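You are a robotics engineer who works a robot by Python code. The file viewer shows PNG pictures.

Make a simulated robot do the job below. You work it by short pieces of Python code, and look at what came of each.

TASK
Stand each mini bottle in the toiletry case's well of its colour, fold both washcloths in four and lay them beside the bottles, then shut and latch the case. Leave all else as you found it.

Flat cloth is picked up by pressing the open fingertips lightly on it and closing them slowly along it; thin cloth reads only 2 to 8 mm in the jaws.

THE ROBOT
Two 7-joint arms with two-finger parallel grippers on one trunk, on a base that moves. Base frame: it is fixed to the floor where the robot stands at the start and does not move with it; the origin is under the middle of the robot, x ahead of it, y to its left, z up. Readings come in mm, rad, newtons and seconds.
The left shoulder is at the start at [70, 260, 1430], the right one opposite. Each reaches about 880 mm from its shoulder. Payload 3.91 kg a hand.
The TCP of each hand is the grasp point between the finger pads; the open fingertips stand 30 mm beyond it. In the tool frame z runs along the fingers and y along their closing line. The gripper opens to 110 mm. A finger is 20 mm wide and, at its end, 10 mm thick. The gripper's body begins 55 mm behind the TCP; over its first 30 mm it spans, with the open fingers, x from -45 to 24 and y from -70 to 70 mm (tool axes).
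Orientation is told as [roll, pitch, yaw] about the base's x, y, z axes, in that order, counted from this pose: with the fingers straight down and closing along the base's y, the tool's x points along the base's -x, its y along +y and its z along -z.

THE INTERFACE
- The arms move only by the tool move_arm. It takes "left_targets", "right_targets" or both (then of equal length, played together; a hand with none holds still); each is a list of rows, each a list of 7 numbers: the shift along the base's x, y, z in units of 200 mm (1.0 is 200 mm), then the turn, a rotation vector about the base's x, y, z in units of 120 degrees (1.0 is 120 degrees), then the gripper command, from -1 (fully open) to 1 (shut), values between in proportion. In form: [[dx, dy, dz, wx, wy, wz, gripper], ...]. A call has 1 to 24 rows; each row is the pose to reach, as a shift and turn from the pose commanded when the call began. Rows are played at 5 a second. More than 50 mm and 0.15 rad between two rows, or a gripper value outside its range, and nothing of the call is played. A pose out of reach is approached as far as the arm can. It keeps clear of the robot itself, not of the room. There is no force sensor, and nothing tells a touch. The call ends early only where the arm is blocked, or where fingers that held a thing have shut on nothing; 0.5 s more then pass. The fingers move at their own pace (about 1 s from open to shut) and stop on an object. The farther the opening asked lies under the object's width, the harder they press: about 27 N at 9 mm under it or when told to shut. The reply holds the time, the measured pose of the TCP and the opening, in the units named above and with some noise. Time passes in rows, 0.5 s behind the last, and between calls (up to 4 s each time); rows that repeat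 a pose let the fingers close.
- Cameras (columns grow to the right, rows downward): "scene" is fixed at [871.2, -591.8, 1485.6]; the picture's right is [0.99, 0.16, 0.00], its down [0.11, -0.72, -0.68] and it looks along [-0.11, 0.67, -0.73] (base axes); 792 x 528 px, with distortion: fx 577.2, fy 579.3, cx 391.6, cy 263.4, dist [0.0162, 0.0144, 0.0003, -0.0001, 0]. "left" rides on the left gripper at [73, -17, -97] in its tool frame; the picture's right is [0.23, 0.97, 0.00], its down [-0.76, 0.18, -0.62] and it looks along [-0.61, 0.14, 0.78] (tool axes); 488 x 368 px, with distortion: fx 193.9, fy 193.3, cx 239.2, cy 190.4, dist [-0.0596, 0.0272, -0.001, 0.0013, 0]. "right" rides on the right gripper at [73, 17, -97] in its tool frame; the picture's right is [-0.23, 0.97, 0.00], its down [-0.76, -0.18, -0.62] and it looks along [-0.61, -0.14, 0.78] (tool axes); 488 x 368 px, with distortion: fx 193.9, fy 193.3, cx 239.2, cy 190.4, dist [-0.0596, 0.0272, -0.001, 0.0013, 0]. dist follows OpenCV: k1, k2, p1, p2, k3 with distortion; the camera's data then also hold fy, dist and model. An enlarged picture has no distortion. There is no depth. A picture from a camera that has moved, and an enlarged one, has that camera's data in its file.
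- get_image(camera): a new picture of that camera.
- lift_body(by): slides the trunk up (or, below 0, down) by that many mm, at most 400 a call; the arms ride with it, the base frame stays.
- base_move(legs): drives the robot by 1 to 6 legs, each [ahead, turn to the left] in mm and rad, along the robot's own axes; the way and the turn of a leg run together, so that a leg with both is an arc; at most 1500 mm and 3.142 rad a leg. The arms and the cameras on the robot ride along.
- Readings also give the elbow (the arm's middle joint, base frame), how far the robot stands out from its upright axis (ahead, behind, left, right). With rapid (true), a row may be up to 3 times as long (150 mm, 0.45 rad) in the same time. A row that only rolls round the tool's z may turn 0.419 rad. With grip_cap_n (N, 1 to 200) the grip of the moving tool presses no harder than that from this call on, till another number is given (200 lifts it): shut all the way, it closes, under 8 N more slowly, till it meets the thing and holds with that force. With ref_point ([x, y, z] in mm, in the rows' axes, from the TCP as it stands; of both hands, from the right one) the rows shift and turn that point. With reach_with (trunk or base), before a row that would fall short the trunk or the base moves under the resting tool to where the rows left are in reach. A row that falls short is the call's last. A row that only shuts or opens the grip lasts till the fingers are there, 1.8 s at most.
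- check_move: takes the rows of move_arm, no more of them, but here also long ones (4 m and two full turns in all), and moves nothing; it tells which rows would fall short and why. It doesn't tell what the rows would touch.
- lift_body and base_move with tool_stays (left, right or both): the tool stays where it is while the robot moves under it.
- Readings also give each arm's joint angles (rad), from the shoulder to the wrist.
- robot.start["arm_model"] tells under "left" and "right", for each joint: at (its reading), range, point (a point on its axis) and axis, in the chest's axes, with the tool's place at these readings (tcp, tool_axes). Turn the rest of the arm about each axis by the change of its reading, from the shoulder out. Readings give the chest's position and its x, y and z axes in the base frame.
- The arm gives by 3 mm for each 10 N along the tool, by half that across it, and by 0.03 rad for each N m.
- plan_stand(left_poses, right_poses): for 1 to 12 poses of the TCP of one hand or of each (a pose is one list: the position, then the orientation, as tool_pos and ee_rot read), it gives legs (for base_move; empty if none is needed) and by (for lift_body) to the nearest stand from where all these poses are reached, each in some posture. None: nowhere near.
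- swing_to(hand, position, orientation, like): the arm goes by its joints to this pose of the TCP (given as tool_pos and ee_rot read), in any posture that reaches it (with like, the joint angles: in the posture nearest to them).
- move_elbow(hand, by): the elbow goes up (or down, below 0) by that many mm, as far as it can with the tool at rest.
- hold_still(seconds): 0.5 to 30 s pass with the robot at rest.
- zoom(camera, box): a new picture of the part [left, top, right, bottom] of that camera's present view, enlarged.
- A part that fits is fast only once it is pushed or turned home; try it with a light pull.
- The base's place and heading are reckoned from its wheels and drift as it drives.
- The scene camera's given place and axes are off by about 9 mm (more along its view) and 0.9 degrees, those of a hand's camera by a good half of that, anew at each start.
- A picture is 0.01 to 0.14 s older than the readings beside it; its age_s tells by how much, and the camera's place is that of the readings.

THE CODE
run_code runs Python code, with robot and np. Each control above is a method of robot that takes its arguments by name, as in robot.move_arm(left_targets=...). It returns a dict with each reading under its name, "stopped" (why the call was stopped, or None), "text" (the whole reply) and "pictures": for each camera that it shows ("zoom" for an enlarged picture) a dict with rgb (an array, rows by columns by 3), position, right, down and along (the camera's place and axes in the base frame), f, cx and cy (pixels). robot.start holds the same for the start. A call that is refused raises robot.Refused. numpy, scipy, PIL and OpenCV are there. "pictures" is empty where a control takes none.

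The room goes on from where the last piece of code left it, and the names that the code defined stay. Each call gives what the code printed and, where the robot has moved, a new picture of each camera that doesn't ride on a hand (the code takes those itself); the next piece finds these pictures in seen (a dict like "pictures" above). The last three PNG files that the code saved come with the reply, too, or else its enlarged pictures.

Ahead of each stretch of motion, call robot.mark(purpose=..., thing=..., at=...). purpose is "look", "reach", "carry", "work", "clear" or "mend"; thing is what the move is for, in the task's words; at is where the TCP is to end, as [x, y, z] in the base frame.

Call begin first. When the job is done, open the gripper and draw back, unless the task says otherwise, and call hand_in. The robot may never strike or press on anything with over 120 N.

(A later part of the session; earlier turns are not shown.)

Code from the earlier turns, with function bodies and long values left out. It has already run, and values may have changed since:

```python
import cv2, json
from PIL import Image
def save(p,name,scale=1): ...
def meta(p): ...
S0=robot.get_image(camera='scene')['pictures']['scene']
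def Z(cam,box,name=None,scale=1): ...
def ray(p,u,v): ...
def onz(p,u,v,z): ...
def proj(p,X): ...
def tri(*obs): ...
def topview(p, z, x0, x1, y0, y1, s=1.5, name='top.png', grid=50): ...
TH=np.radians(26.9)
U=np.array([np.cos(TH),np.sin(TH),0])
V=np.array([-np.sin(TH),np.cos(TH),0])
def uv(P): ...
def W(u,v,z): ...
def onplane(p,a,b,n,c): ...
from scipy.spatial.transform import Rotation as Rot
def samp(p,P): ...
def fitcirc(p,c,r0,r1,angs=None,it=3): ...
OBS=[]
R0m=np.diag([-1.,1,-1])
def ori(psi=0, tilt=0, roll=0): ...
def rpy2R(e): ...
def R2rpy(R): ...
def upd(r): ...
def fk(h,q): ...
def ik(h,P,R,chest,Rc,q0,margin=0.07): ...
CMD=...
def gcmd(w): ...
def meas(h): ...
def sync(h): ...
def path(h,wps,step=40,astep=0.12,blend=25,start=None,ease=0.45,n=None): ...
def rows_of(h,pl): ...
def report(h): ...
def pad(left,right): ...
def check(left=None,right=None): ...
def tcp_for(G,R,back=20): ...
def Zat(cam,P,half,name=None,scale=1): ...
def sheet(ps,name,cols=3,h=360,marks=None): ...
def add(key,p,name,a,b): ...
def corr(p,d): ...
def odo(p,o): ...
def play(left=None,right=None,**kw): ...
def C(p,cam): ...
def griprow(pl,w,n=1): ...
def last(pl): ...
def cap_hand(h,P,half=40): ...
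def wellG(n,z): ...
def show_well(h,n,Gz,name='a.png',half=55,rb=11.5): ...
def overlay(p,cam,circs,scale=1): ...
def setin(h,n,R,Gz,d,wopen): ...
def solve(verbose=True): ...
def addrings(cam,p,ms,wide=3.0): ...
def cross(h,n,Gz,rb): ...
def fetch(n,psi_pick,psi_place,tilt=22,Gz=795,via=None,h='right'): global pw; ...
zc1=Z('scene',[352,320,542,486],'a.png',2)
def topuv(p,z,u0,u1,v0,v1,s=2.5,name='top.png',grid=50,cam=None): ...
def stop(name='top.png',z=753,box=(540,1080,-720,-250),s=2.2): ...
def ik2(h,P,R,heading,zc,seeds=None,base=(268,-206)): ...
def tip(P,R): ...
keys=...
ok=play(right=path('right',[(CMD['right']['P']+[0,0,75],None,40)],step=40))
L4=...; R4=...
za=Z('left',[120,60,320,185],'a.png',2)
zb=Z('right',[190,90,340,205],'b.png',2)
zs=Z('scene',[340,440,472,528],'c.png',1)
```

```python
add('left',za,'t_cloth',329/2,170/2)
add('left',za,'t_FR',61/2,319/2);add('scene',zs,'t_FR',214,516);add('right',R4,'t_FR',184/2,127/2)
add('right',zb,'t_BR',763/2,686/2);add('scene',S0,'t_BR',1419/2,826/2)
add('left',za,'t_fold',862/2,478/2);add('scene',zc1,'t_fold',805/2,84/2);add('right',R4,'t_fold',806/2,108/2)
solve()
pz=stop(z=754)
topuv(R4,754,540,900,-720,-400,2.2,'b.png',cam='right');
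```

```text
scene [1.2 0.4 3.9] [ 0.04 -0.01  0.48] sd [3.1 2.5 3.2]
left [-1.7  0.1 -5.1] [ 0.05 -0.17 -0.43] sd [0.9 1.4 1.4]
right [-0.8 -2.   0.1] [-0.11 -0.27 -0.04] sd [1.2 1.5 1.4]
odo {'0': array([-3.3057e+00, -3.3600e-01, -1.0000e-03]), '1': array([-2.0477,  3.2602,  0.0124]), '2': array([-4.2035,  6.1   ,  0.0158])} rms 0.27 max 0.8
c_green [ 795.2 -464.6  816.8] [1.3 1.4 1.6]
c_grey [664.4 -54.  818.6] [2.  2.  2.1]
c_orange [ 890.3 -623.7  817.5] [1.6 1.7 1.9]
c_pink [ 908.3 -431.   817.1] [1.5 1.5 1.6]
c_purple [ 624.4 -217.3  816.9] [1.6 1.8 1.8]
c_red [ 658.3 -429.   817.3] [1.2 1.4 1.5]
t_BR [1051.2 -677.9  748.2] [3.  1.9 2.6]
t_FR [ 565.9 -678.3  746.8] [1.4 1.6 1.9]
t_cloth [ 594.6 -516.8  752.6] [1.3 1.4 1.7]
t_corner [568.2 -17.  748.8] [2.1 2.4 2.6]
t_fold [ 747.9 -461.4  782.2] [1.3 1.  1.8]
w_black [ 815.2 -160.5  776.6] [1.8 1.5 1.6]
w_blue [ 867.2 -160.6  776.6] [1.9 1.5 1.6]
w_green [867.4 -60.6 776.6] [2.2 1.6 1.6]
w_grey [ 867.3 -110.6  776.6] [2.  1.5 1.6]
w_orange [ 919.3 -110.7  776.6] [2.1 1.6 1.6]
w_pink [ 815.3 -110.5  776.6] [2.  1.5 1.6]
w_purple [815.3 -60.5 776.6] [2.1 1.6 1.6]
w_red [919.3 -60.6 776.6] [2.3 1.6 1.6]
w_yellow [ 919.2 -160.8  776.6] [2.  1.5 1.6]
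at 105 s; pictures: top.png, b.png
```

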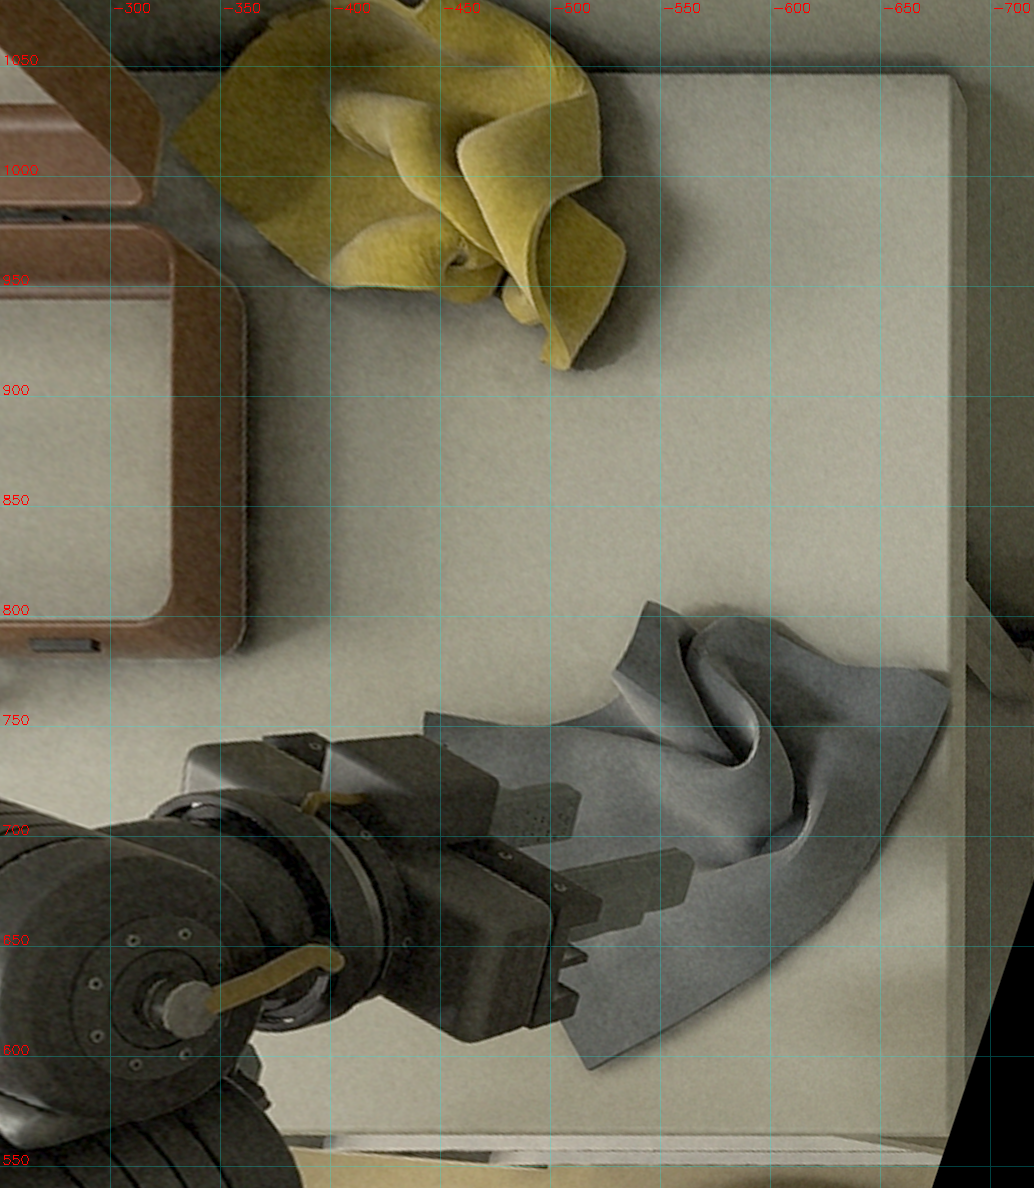

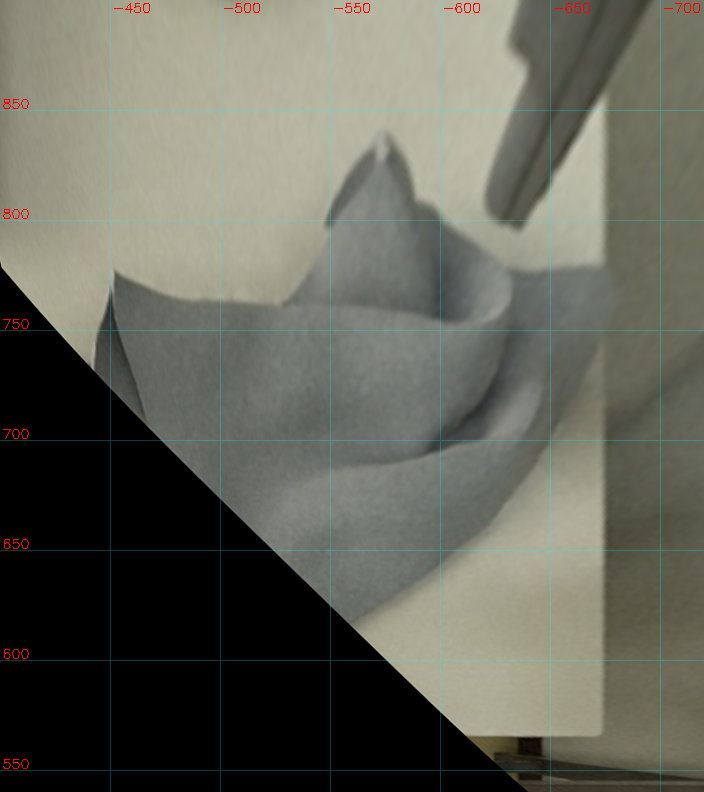

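```python
RA=ori(-60,20);RB=ori(-28,20);PA=W(632,-521,751.5);PB=W(754,-641,751.5)
pr=path('right',[(tip(PB+W(-8,0,55),RB),RB,46),(tip(PB,RB),RB,46)],step=38,blend=15,n=8)
pl=path('left',[(tip(PA+W(-5,15,55),RA),RA,46),(tip(PA,RA),RA,46)],step=38,blend=15,n=8)
r=check(pl,pr)
if 'every row' in r['text']:
    robot.mark(purpose='reach',thing='grey washcloth',at=tip(PB,RB).tolist())
    play(pl,pr)
def hands(half=75,name='a.png',ws=('left','right')):
    ps=[]
    for hh in ws:
        P,R_=meas(hh);ps.append(Zat(hh,P+30*R_[:,2],half))
    im=np.hstack([cv2.resize(np.asarray(p['rgb']).astype(np.uint8),None,fx=1.6,fy=1.6,interpolation=cv2.INTER_CUBIC)[::-1,::-1] for p in ps])
    Image.fromarray((255*(im/255.)**0.75).astype(np.uint8)).save(name);return ps
hands();
```

```text
check: every row is in reach
left uvz [ 626.5 -511.6  784.2] err [-0.4  0.5  4.5] rot 0.004 w 46.5 q [0.932, -0.124, -1.73, 1.122, -0.84, -0.719, 2.002] elb [ 676.7 -220.  1110. ]
right uvz [ 744.8 -635.6  784.4] err [-0.1  0.6  4.7] rot 0.01 w 46.4 q [0.445, -0.117, -0.22, 1.052, 0.232, -1.154, 0.012] elb [ 395.5 -513.5 1010. ]
t 106.7 chest [ 266.2 -204.3 1335.8]
at 107 s; pictures: scene, a.png
```

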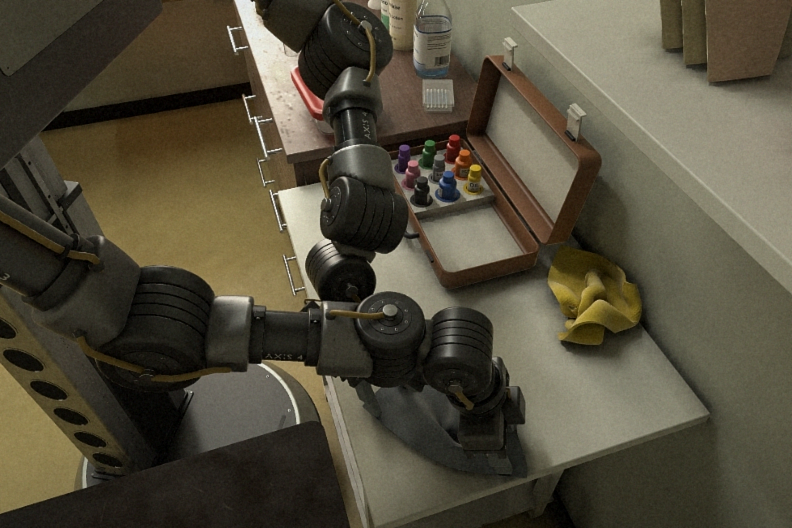

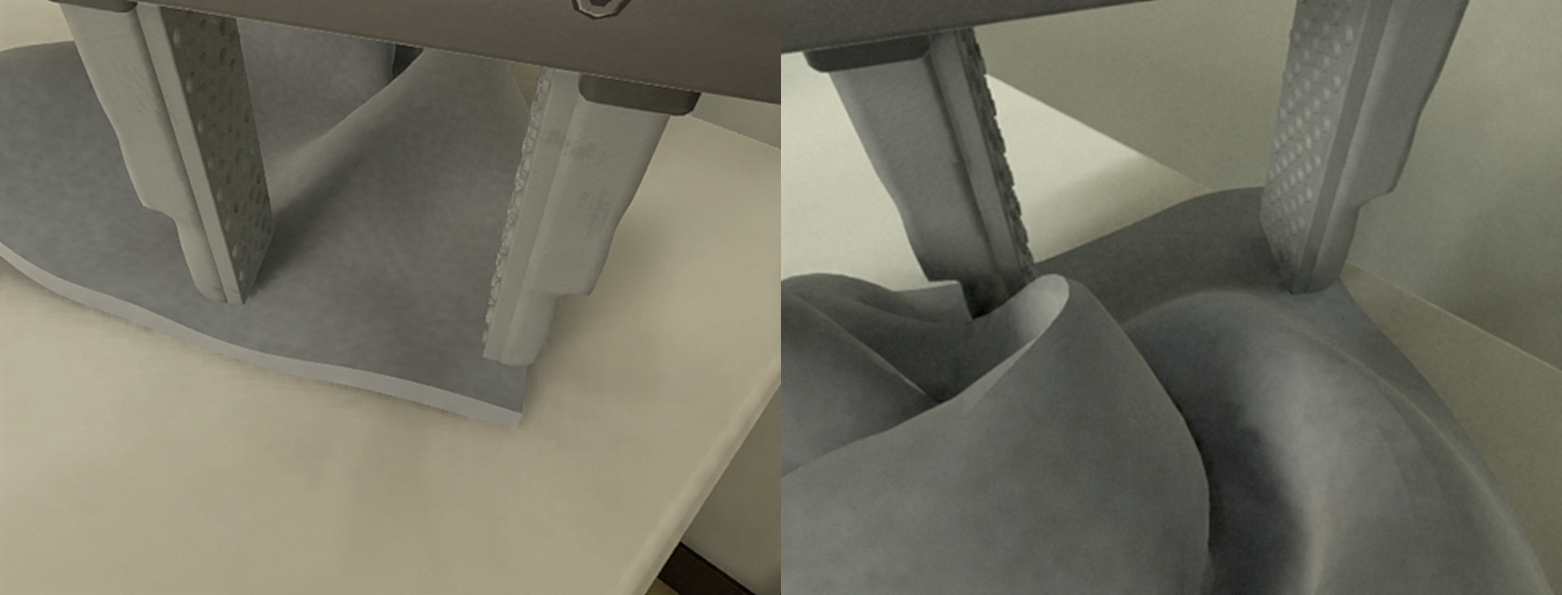

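```python
def closing(h,dz=0,w0=None,step=6):
    P,R_,w=CMD[h]['P']+[0,0,dz],CMD[h]['R'],CMD[h]['w']
    ws=list(np.arange(w-step,15,-step))+[0,0]
    return [(P,R_,x) for x in ws]
robot.mark(purpose='work',thing='grey washcloth',at=CMD['right']['P'].tolist())
play(closing('left',2.3),closing('right',2.5))
hands();
```

```text
left uvz [ 626.  -512.6  784.5] err [-0.9 -0.5  2.5] rot 0.005 w 6.8 q [0.932, -0.12, -1.728, 1.131, -0.836, -0.723, 2.0] elb [ 677.2 -219.1 1110. ]
right uvz [ 745.2 -635.7  784.9] err [0.3 0.5 2.7] rot 0.007 w 6.6 q [0.445, -0.117, -0.222, 1.059, 0.232, -1.162, 0.012] elb [ 395.5 -513.5 1010. ]
t 114.6 chest [ 267.2 -205.3 1335.4]
at 115 s; pictures: scene, a.png
```

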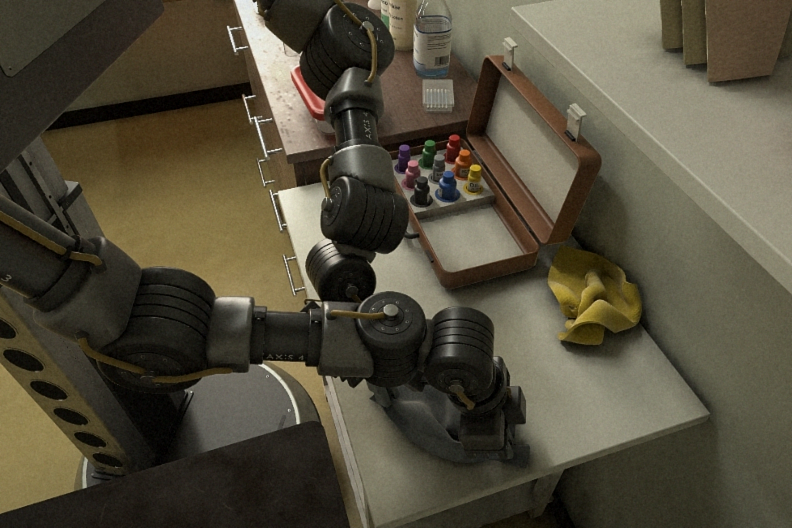

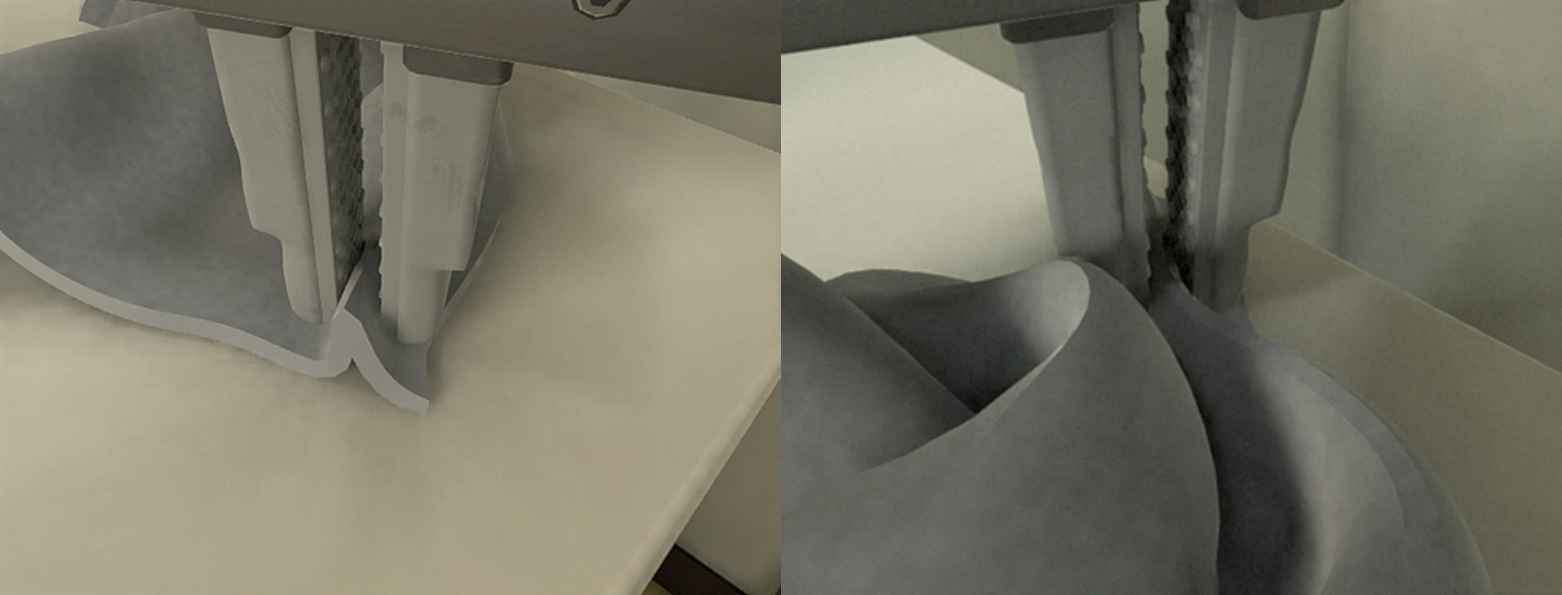

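```python
def both(wl,wr,step=35,blend=20,n=None,astep=0.12):
    a=path('left',wl,step=step,blend=blend,astep=astep);b=path('right',wr,step=step,blend=blend,astep=astep);n=n or max(len(a),len(b))
    return path('left',wl,step=step,blend=blend,n=n,astep=astep),path('right',wr,step=step,blend=blend,n=n,astep=astep)
def T(u,v,z,R): return (tip(W(u,v,z),R),R)
Rh=ori(-90,20,30)
pl,pr=both([T(625,-490,830,ori(-68,20,8)),T(650,-420,990,Rh)],[T(738,-635,830,ori(-50,20,8)),T(650,-612,990,Rh)])
r=check(pl,pr)
if 'every row' in r['text']:
    robot.mark(purpose='work',thing='grey washcloth',at=pr[-1][0].tolist())
    play(pl,pr)
    def handsfull(name='a.png'):
        ps=[robot.get_image(camera=hh)['pictures'][hh] for hh in('left','right')]
        im=np.hstack([cv2.resize(np.asarray(p['rgb']).astype(np.uint8),None,fx=1.6,fy=1.6,interpolation=cv2.INTER_CUBIC)[::-1,::-1] for p in ps])
        Image.fromarray((255*(im/255.)**0.75).astype(np.uint8)).save(name);return ps
    handsfull();Z('scene',[280,180,560,460],'b.png',1.5)
```

```text
check: left hand would fall short: row 9, 10 (row 9: joint 5, 7 at its end (1 is at the shoulder); short by 13.0 mm and 0.035 rad; the last pose is in reach with the trunk moved by 50.0 mm; with reach_with the robot looks for a place from which the rows are in reach)
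at 115 s; pictures: scene
```

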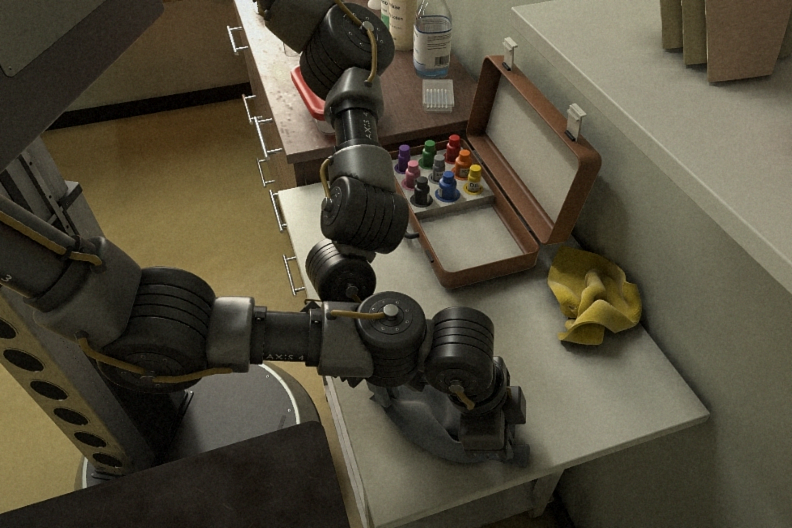

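```python
for tl,ro in((20,15),(20,5),(28,15),(28,5),(20,-10)):
    RhL=ori(-90,tl,ro)
    pl,pr=both([T(625,-490,830,ori(-68,20,ro/4)),T(650,-420,990,RhL)],[T(738,-635,830,ori(-50,20,8)),T(650,-612,990,Rh)])
    print(tl,ro);r=check(pl,pr)
```

```text
20 15
check: every row is in reach
20 5
check: every row is in reach
28 15
check: every row is in reach
28 5
check: every row is in reach
20 -10
check: every row is in reach
at 115 s; pictures: scene
```

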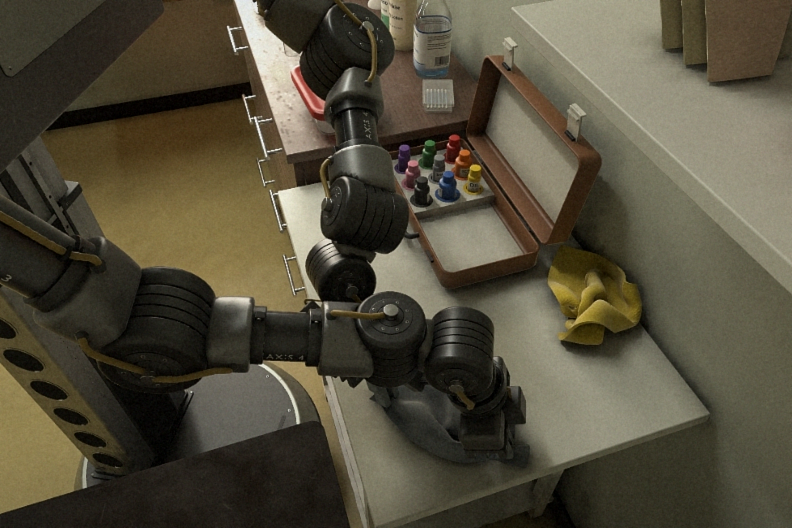

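```python
def oric(psi=0,tilt=0,roll=0):
    return (Rot.from_euler('z',TH+np.radians(psi))*Rot.from_euler('x',np.radians(roll))*Rot.from_euler('y',-np.radians(tilt))).as_matrix()@R0m
def handsfull(name='a.png'):
    ps=[robot.get_image(camera=hh)['pictures'][hh] for hh in('left','right')]
    im=np.hstack([cv2.resize(np.asarray(p['rgb']).astype(np.uint8),None,fx=1.6,fy=1.6,interpolation=cv2.INTER_CUBIC)[::-1,::-1] for p in ps])
    Image.fromarray((255*(im/255.)**0.75).astype(np.uint8)).save(name);return ps
for roR in(20,30,38):
    RhL=oric(-90,20,10);RhR=oric(-90,20,roR)
    pl,pr=both([T(625,-490,830,oric(-68,20,3)),T(650,-420,990,RhL)],[T(738,-635,830,oric(-50,20,8)),T(650,-612,990,RhR)])
    r=check(pl,pr)
    if 'every row' in r['text']:
        robot.mark(purpose='work',thing='grey washcloth',at=pr[-1][0].tolist())
        play(pl,pr);print(roR)
        handsfull();Z('scene',[280,180,560,460],'b.png',1.5);break
```

```text
check: every row is in reach
left uvz [ 643.8 -410.1 1018. ] err [-1.3 -0.4  0.2] rot 0.002 w 4.2 q [1.59, 0.077, -1.861, 2.082, -1.216, -0.504, 2.424] elb [ 787.3 -192.  1334. ]
right uvz [ 640.5 -601.8 1016.4] err [ 0.1 -0.1 -0.1] rot 0.003 w 6.2 q [0.508, 0.297, -0.777, 2.066, 0.318, -2.011, 1.587] elb [ 337.  -641.9 1025. ]
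t 118.1 chest [ 268.2 -206.5 1335.9]
20
at 119 s; pictures: scene, a.png, b.png
```

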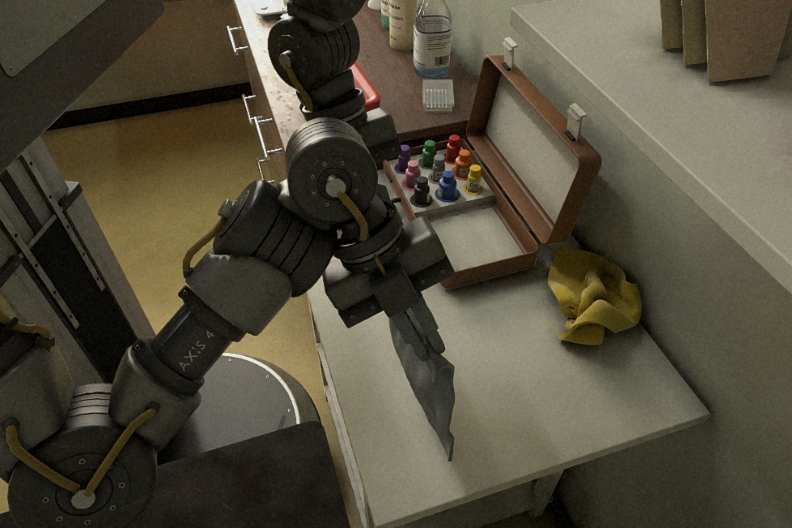

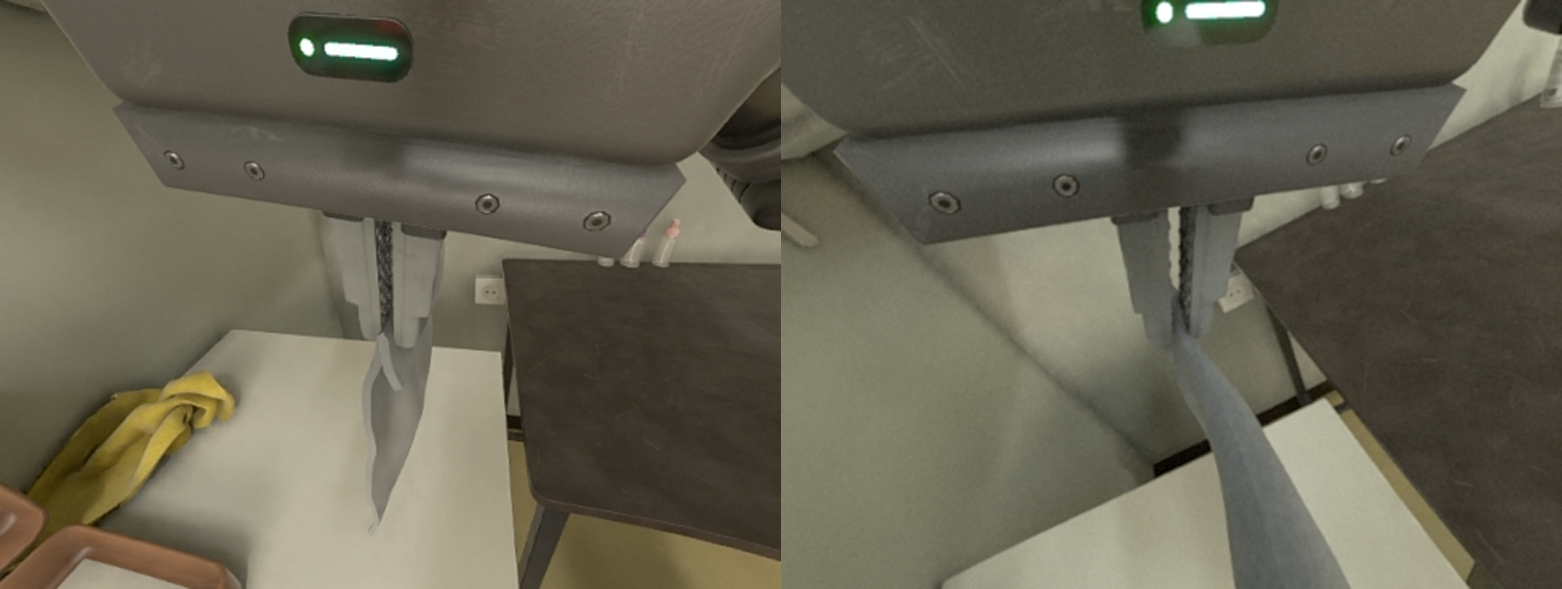

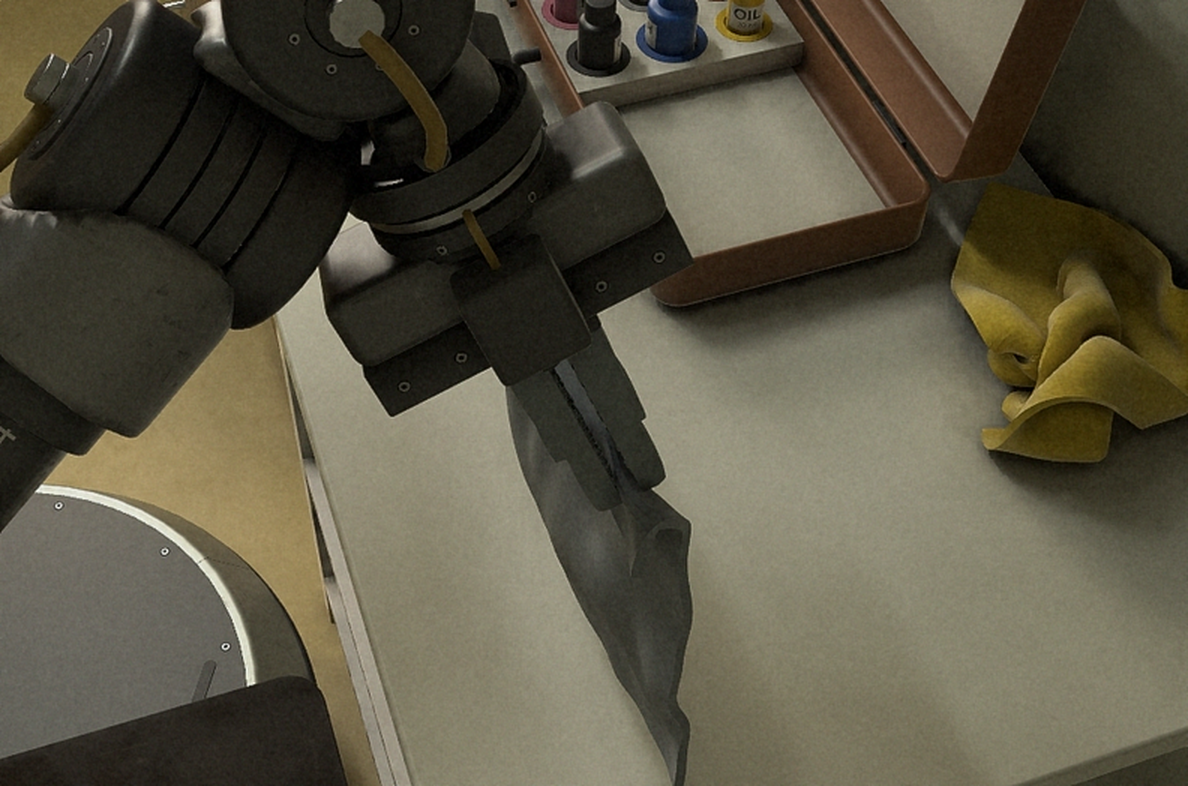

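```python
ps=hands(45)
S=robot.get_image(camera='scene')['pictures']['scene'];Lp=robot.get_image(camera='left')['pictures']['left']
print(uv(onplane(C(S,'scene'),451,460,U,655)))
print('left bottom',uv(onplane(C(Lp,'left'),487-372/1.6,367-533/1.6,V,-398)))
Z('left',[190,10,320,170],'b.png',2);
```

```text
[ 655.  -679.3  873.2]
left bottom [ 678.4 -398.   801.5]
at 120 s; pictures: a.png, b.png
```

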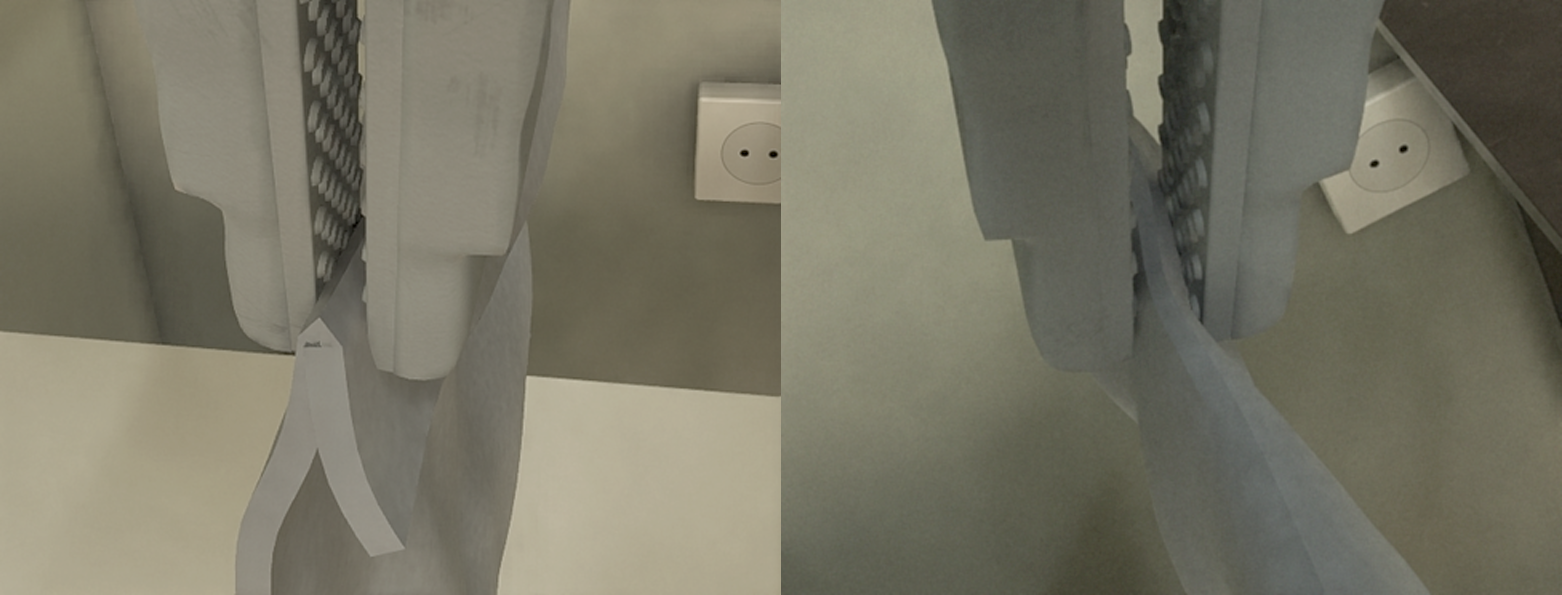

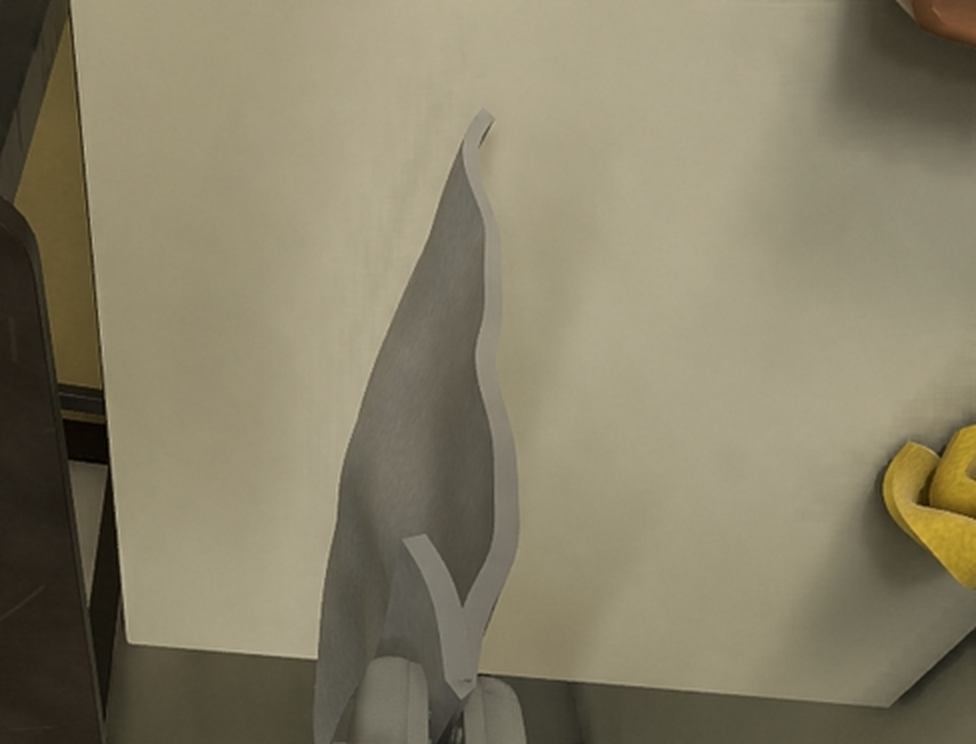

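```python
vl,vr=-420,-611
prof=[(630,958,10,20),(700,937,6,15),(772,892,3,12),(828,836,0,10)]
pl,pr=both([T(u,vl,z,oric(-90,20,a)) for u,z,a,b in prof],[T(u,vr,z,oric(-90,20,b)) for u,z,a,b in prof],step=24,blend=15)
r=check(pl,pr)
if 'every row' in r['text']:
    robot.mark(purpose='work',thing='grey washcloth',at=pr[-1][0].tolist())
    play(pl,pr)
    ps=handsfull();pz=stop(z=753,box=(560,950,-700,-330))
```

```text
check: every row is in reach
left uvz [ 826.3 -410.   864.7] err [-1.7 -0.3  0.5] rot 0.007 w 4.2 q [1.318, 0.274, -1.957, 1.276, -0.716, -0.084, 1.478] elb [ 803.  -114.7 1230. ]
right uvz [ 823.  -600.8  863.7] err [-0.1 -0.1 -0.1] rot 0.005 w 6.2 q [0.763, -0.166, -0.63, 0.777, 0.225, -1.353, 1.482] elb [ 484.9 -527.5 1084. ]
t 123.2 chest [ 268.2 -206.  1334.7]
at 123 s; pictures: scene, a.png, top.png
```

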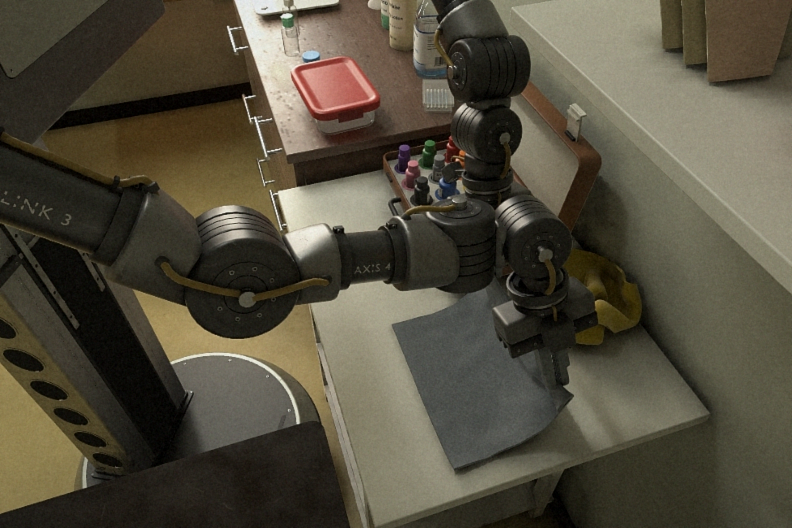

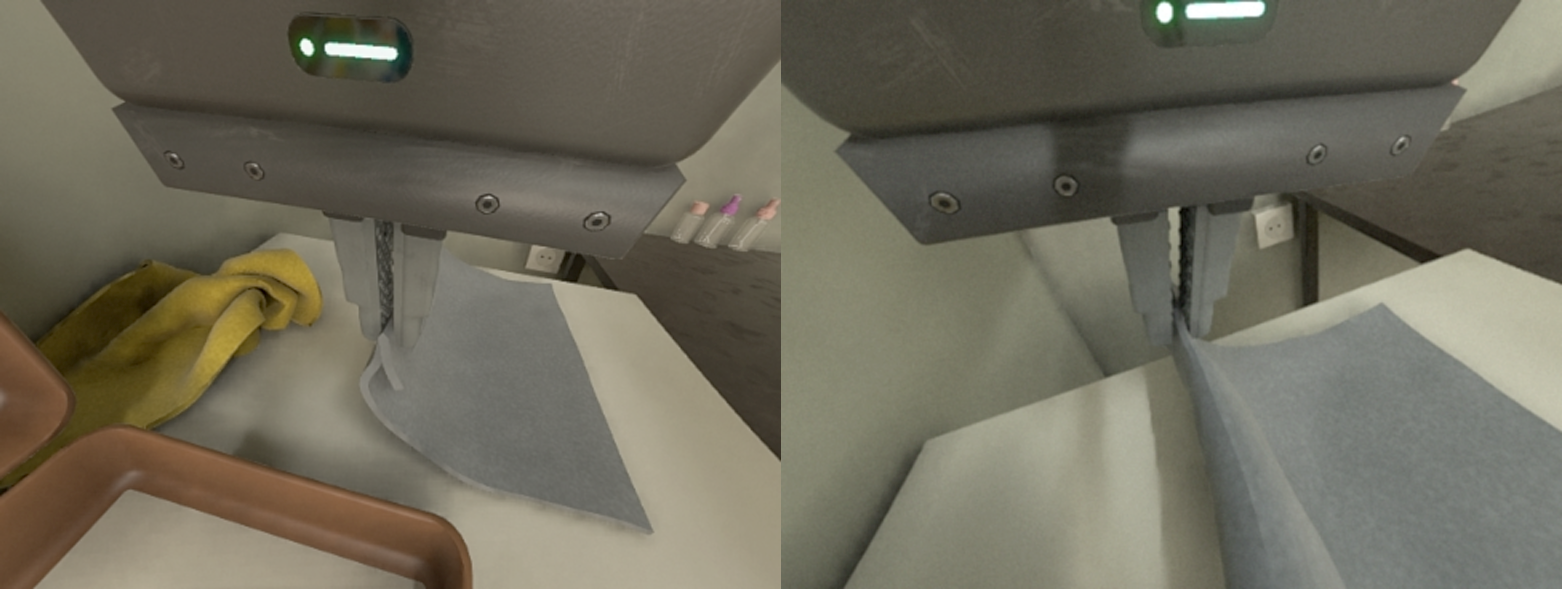

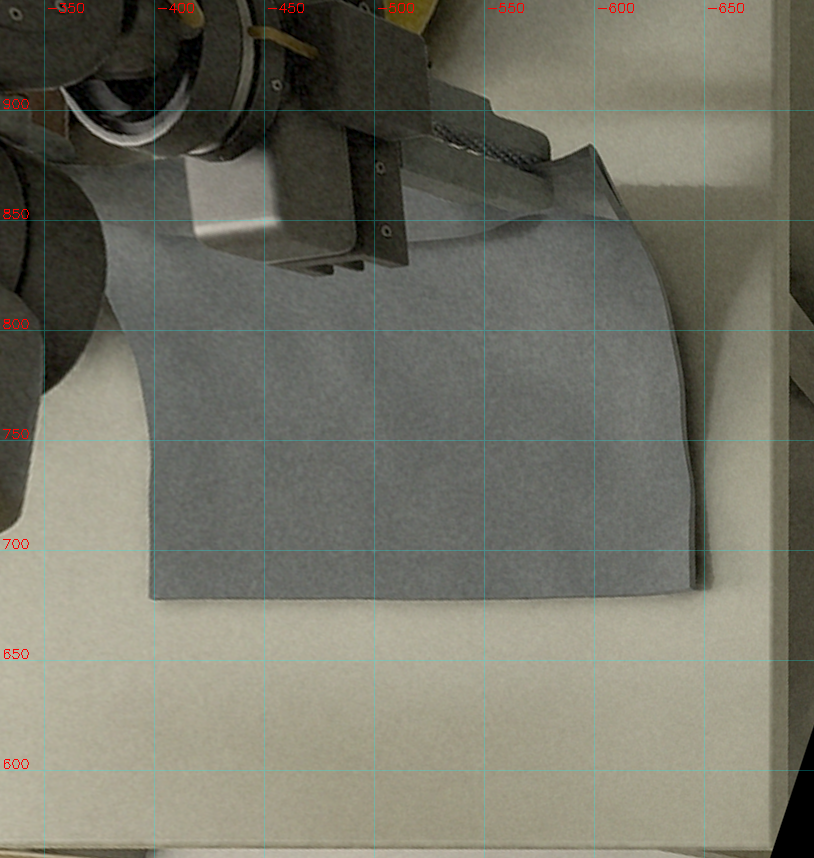

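```python
prof=[(797,838,0,8),(757,821,0,4),(720,793,0,0),(721,767,0,0)]
pl,pr=both([T(u-1,-420,z,oric(-90,20,a)) for u,z,a,b in prof],[T(u+2,-612,z,oric(-90,20,b)) for u,z,a,b in prof],step=22,blend=8)
r=check(pl,pr)
if 'every row' in r['text']:
    robot.mark(purpose='work',thing='grey washcloth',at=pr[-1][0].tolist())
    play(pl,pr)
    ps=hands(90);pz=stop(z=757,box=(600,900,-700,-330))
```

```text
check: every row is in reach
left uvz [ 718.6 -410.6  795.6] err [-1.4 -0.9  0.4] rot 0.003 w 4.2 q [1.147, 0.213, -1.981, 1.396, -0.637, -0.335, 1.55] elb [ 775.2 -125.3 1170. ]
right uvz [ 722.6 -601.8  795.5] err [-0.4 -0.1  0.3] rot 0.007 w 6.2 q [0.565, -0.045, -0.71, 0.983, 0.271, -1.501, 1.436] elb [ 418.6 -540.9 1030. ]
t 125.6 chest [ 267.7 -206.1 1335.8]
at 126 s; pictures: scene, a.png, top.png
```

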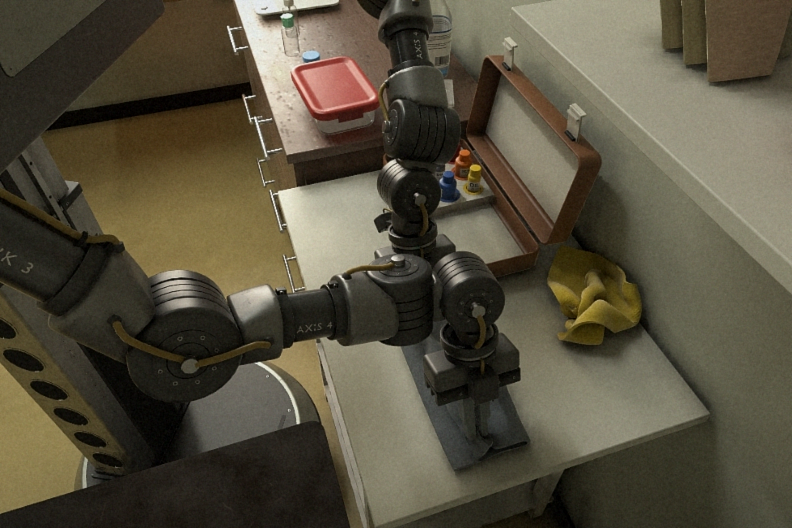

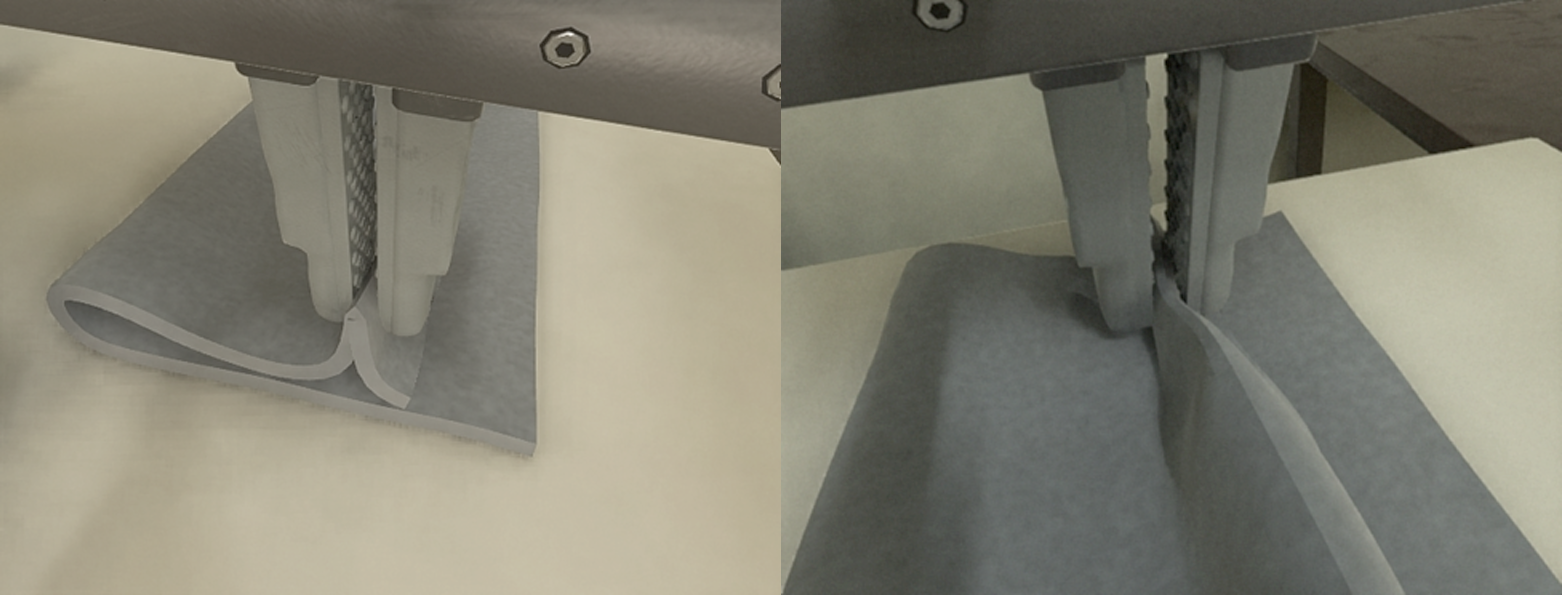

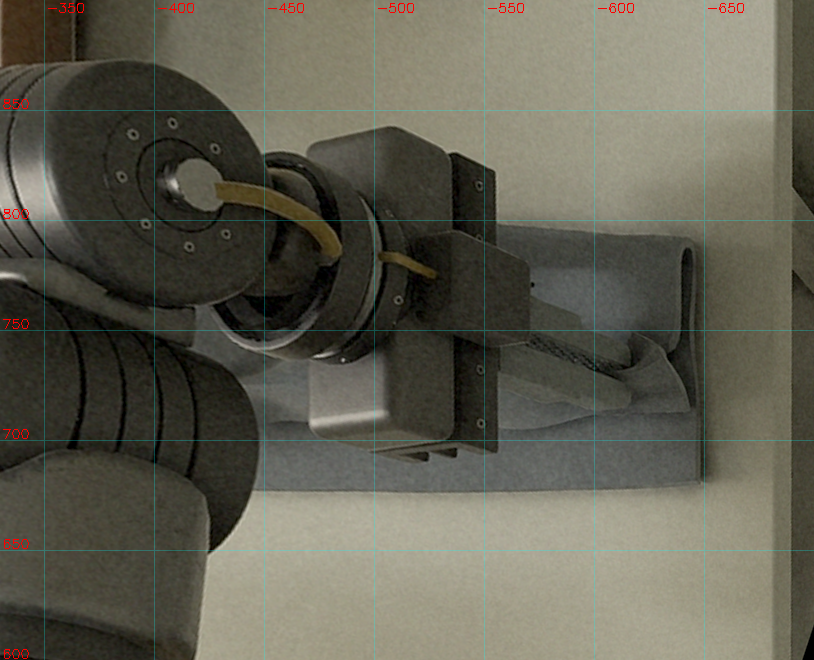

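```python
def unflip(x,y,k=0): return 487-(x-781*k)/1.6,371-y/1.6
pL=C(ps[0],'left')
top=[(405,403),(378,378),(361,345),(352,318),(340,358),(312,373),(250,364),(180,332),(115,300),(72,290),(55,300),(66,325),(110,352),(250,388),(534,450)]
Q=np.array([uv(onplane(pL,*unflip(x,y),V,-398)) for x,y in top]);print(Q[:,[0,2]].tolist());print(np.cumsum(np.linalg.norm(np.diff(Q,axis=0),axis=1)).round())
```

```text
[[706.3, 756.4], [712.9, 762.3], [717.3, 770.9], [719.7, 777.8], [721.7, 765.7], [727.8, 759.1], [742.6, 757.4], [759.4, 762.6], [774.7, 768.0], [785.4, 768.2], [790.7, 763.8], [789.4, 756.3], [778.8, 750.4], [742.9, 749.4], [676.7, 751.1]]
[  9.  19.  26.  38.  47.  62.  80.  96. 106. 113. 121. 133. 169. 235.]
at 126 s; pictures: none, as the robot has not moved
```

```python
RL=ori(0,15);RP=ori(-15,40)
pl=path('left',[(CMD['left']['P']+[0,0,3],None,40)],n=3,ease=0);pr=path('right',[(CMD['right']['P']+[0,0,3],None,40)],n=3,ease=0)
pl2=path('left',[(pl[-1][0]+[0,0,45],None,42),T(728,-500,830,RL)+(58,)],start=pl[-1],step=35,astep=0.145,blend=12)
pr2=path('right',[(pr[-1][0]+[0,0,45],None,42),T(560,-650,850,RP)+(70,)],start=pr[-1],step=35,astep=0.145,blend=12,n=len(pl2))
r=check(pl+pl2,pr+pr2)
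if 'every row' in r['text']:
    robot.mark(purpose='clear',thing='grey washcloth',at=pl2[-1][0].tolist())
    play(pl+pl2,pr+pr2)
    ps=handsfull();pz=stop(z=757,box=(600,900,-700,-330))
```

```text
check: every row is in reach
left uvz [ 718.6 -500.1  858.9] err [-1.6 -0.1 -0.1] rot 0.006 w 58.2 q [1.075, -0.239, -1.478, 0.808, -1.328, -0.747, 3.023] elb [ 676.4 -266.9 1167. ]
right uvz [ 541.8 -645.6  873.1] err [ 0.4 -0.6  0.1] rot 0.002 w 68.8 q [-0.065, 0.555, -0.332, 2.053, -0.517, -1.009, 0.909] elb [ 121.5 -640.2 1008. ]
t 129.6 chest [ 268.2 -206.4 1336.1]
at 130 s; pictures: scene, a.png, top.png
```

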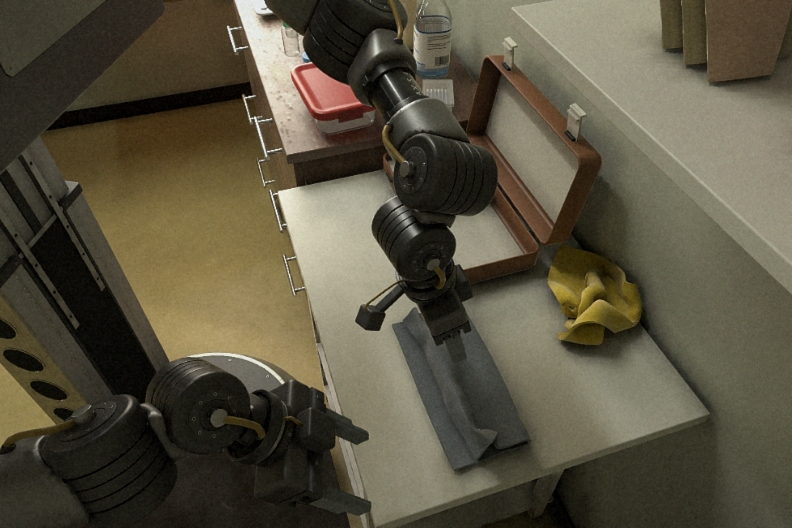

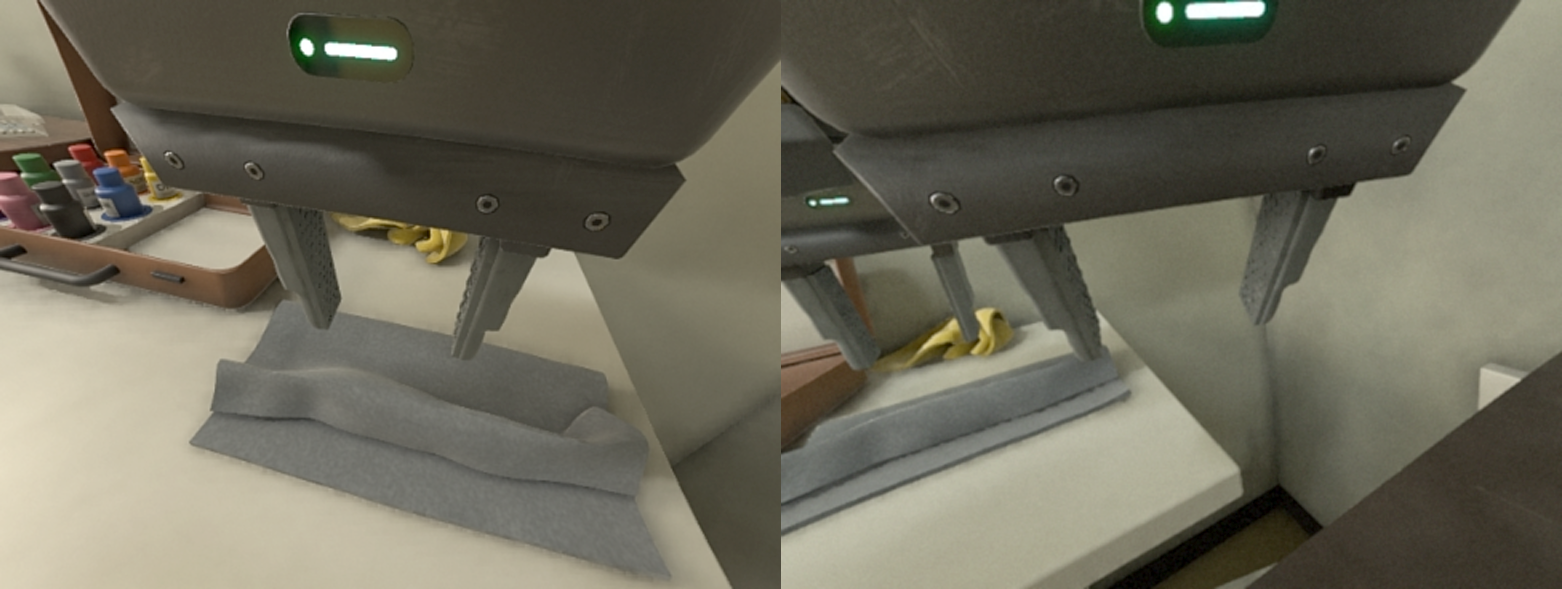

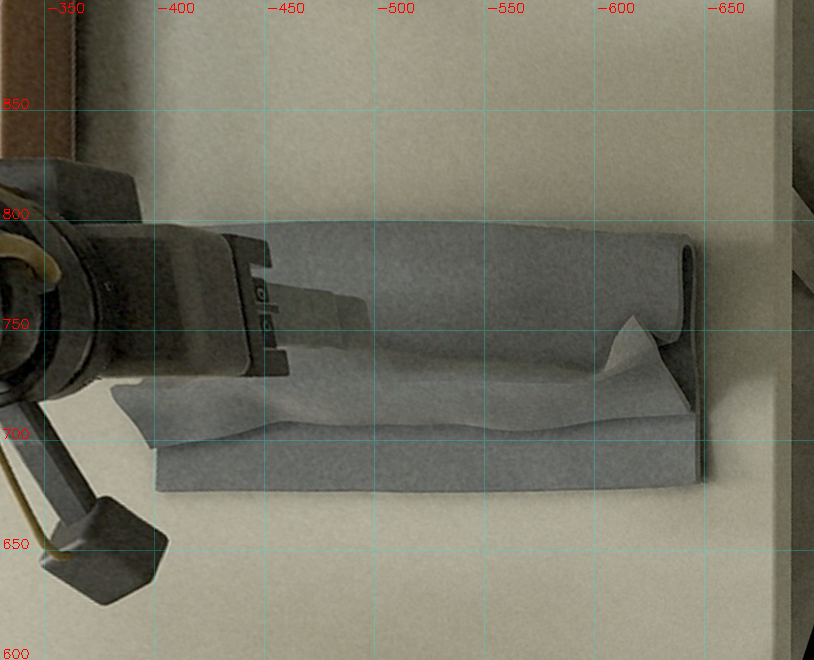

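```python
def ZF(cam,P,half,name,scale=2):
    p=Zat(cam,P,half);im=cv2.resize(np.asarray(p['rgb']).astype(np.uint8),None,fx=scale,fy=scale,interpolation=cv2.INTER_CUBIC)
    if cam!='scene': im=im[::-1,::-1]
    Image.fromarray((255*(im/255.)**0.7).astype(np.uint8)).save(name);return p
p1=ZF('scene',W(725,-620,760),44,'a.png',1.5)
p2=ZF('left',W(720,-440,760),55,'b.png')
p3=ZF('left',W(720,-590,760),55,'c.png')
```

```text
at 130 s; pictures: a.png, b.png, c.png
```

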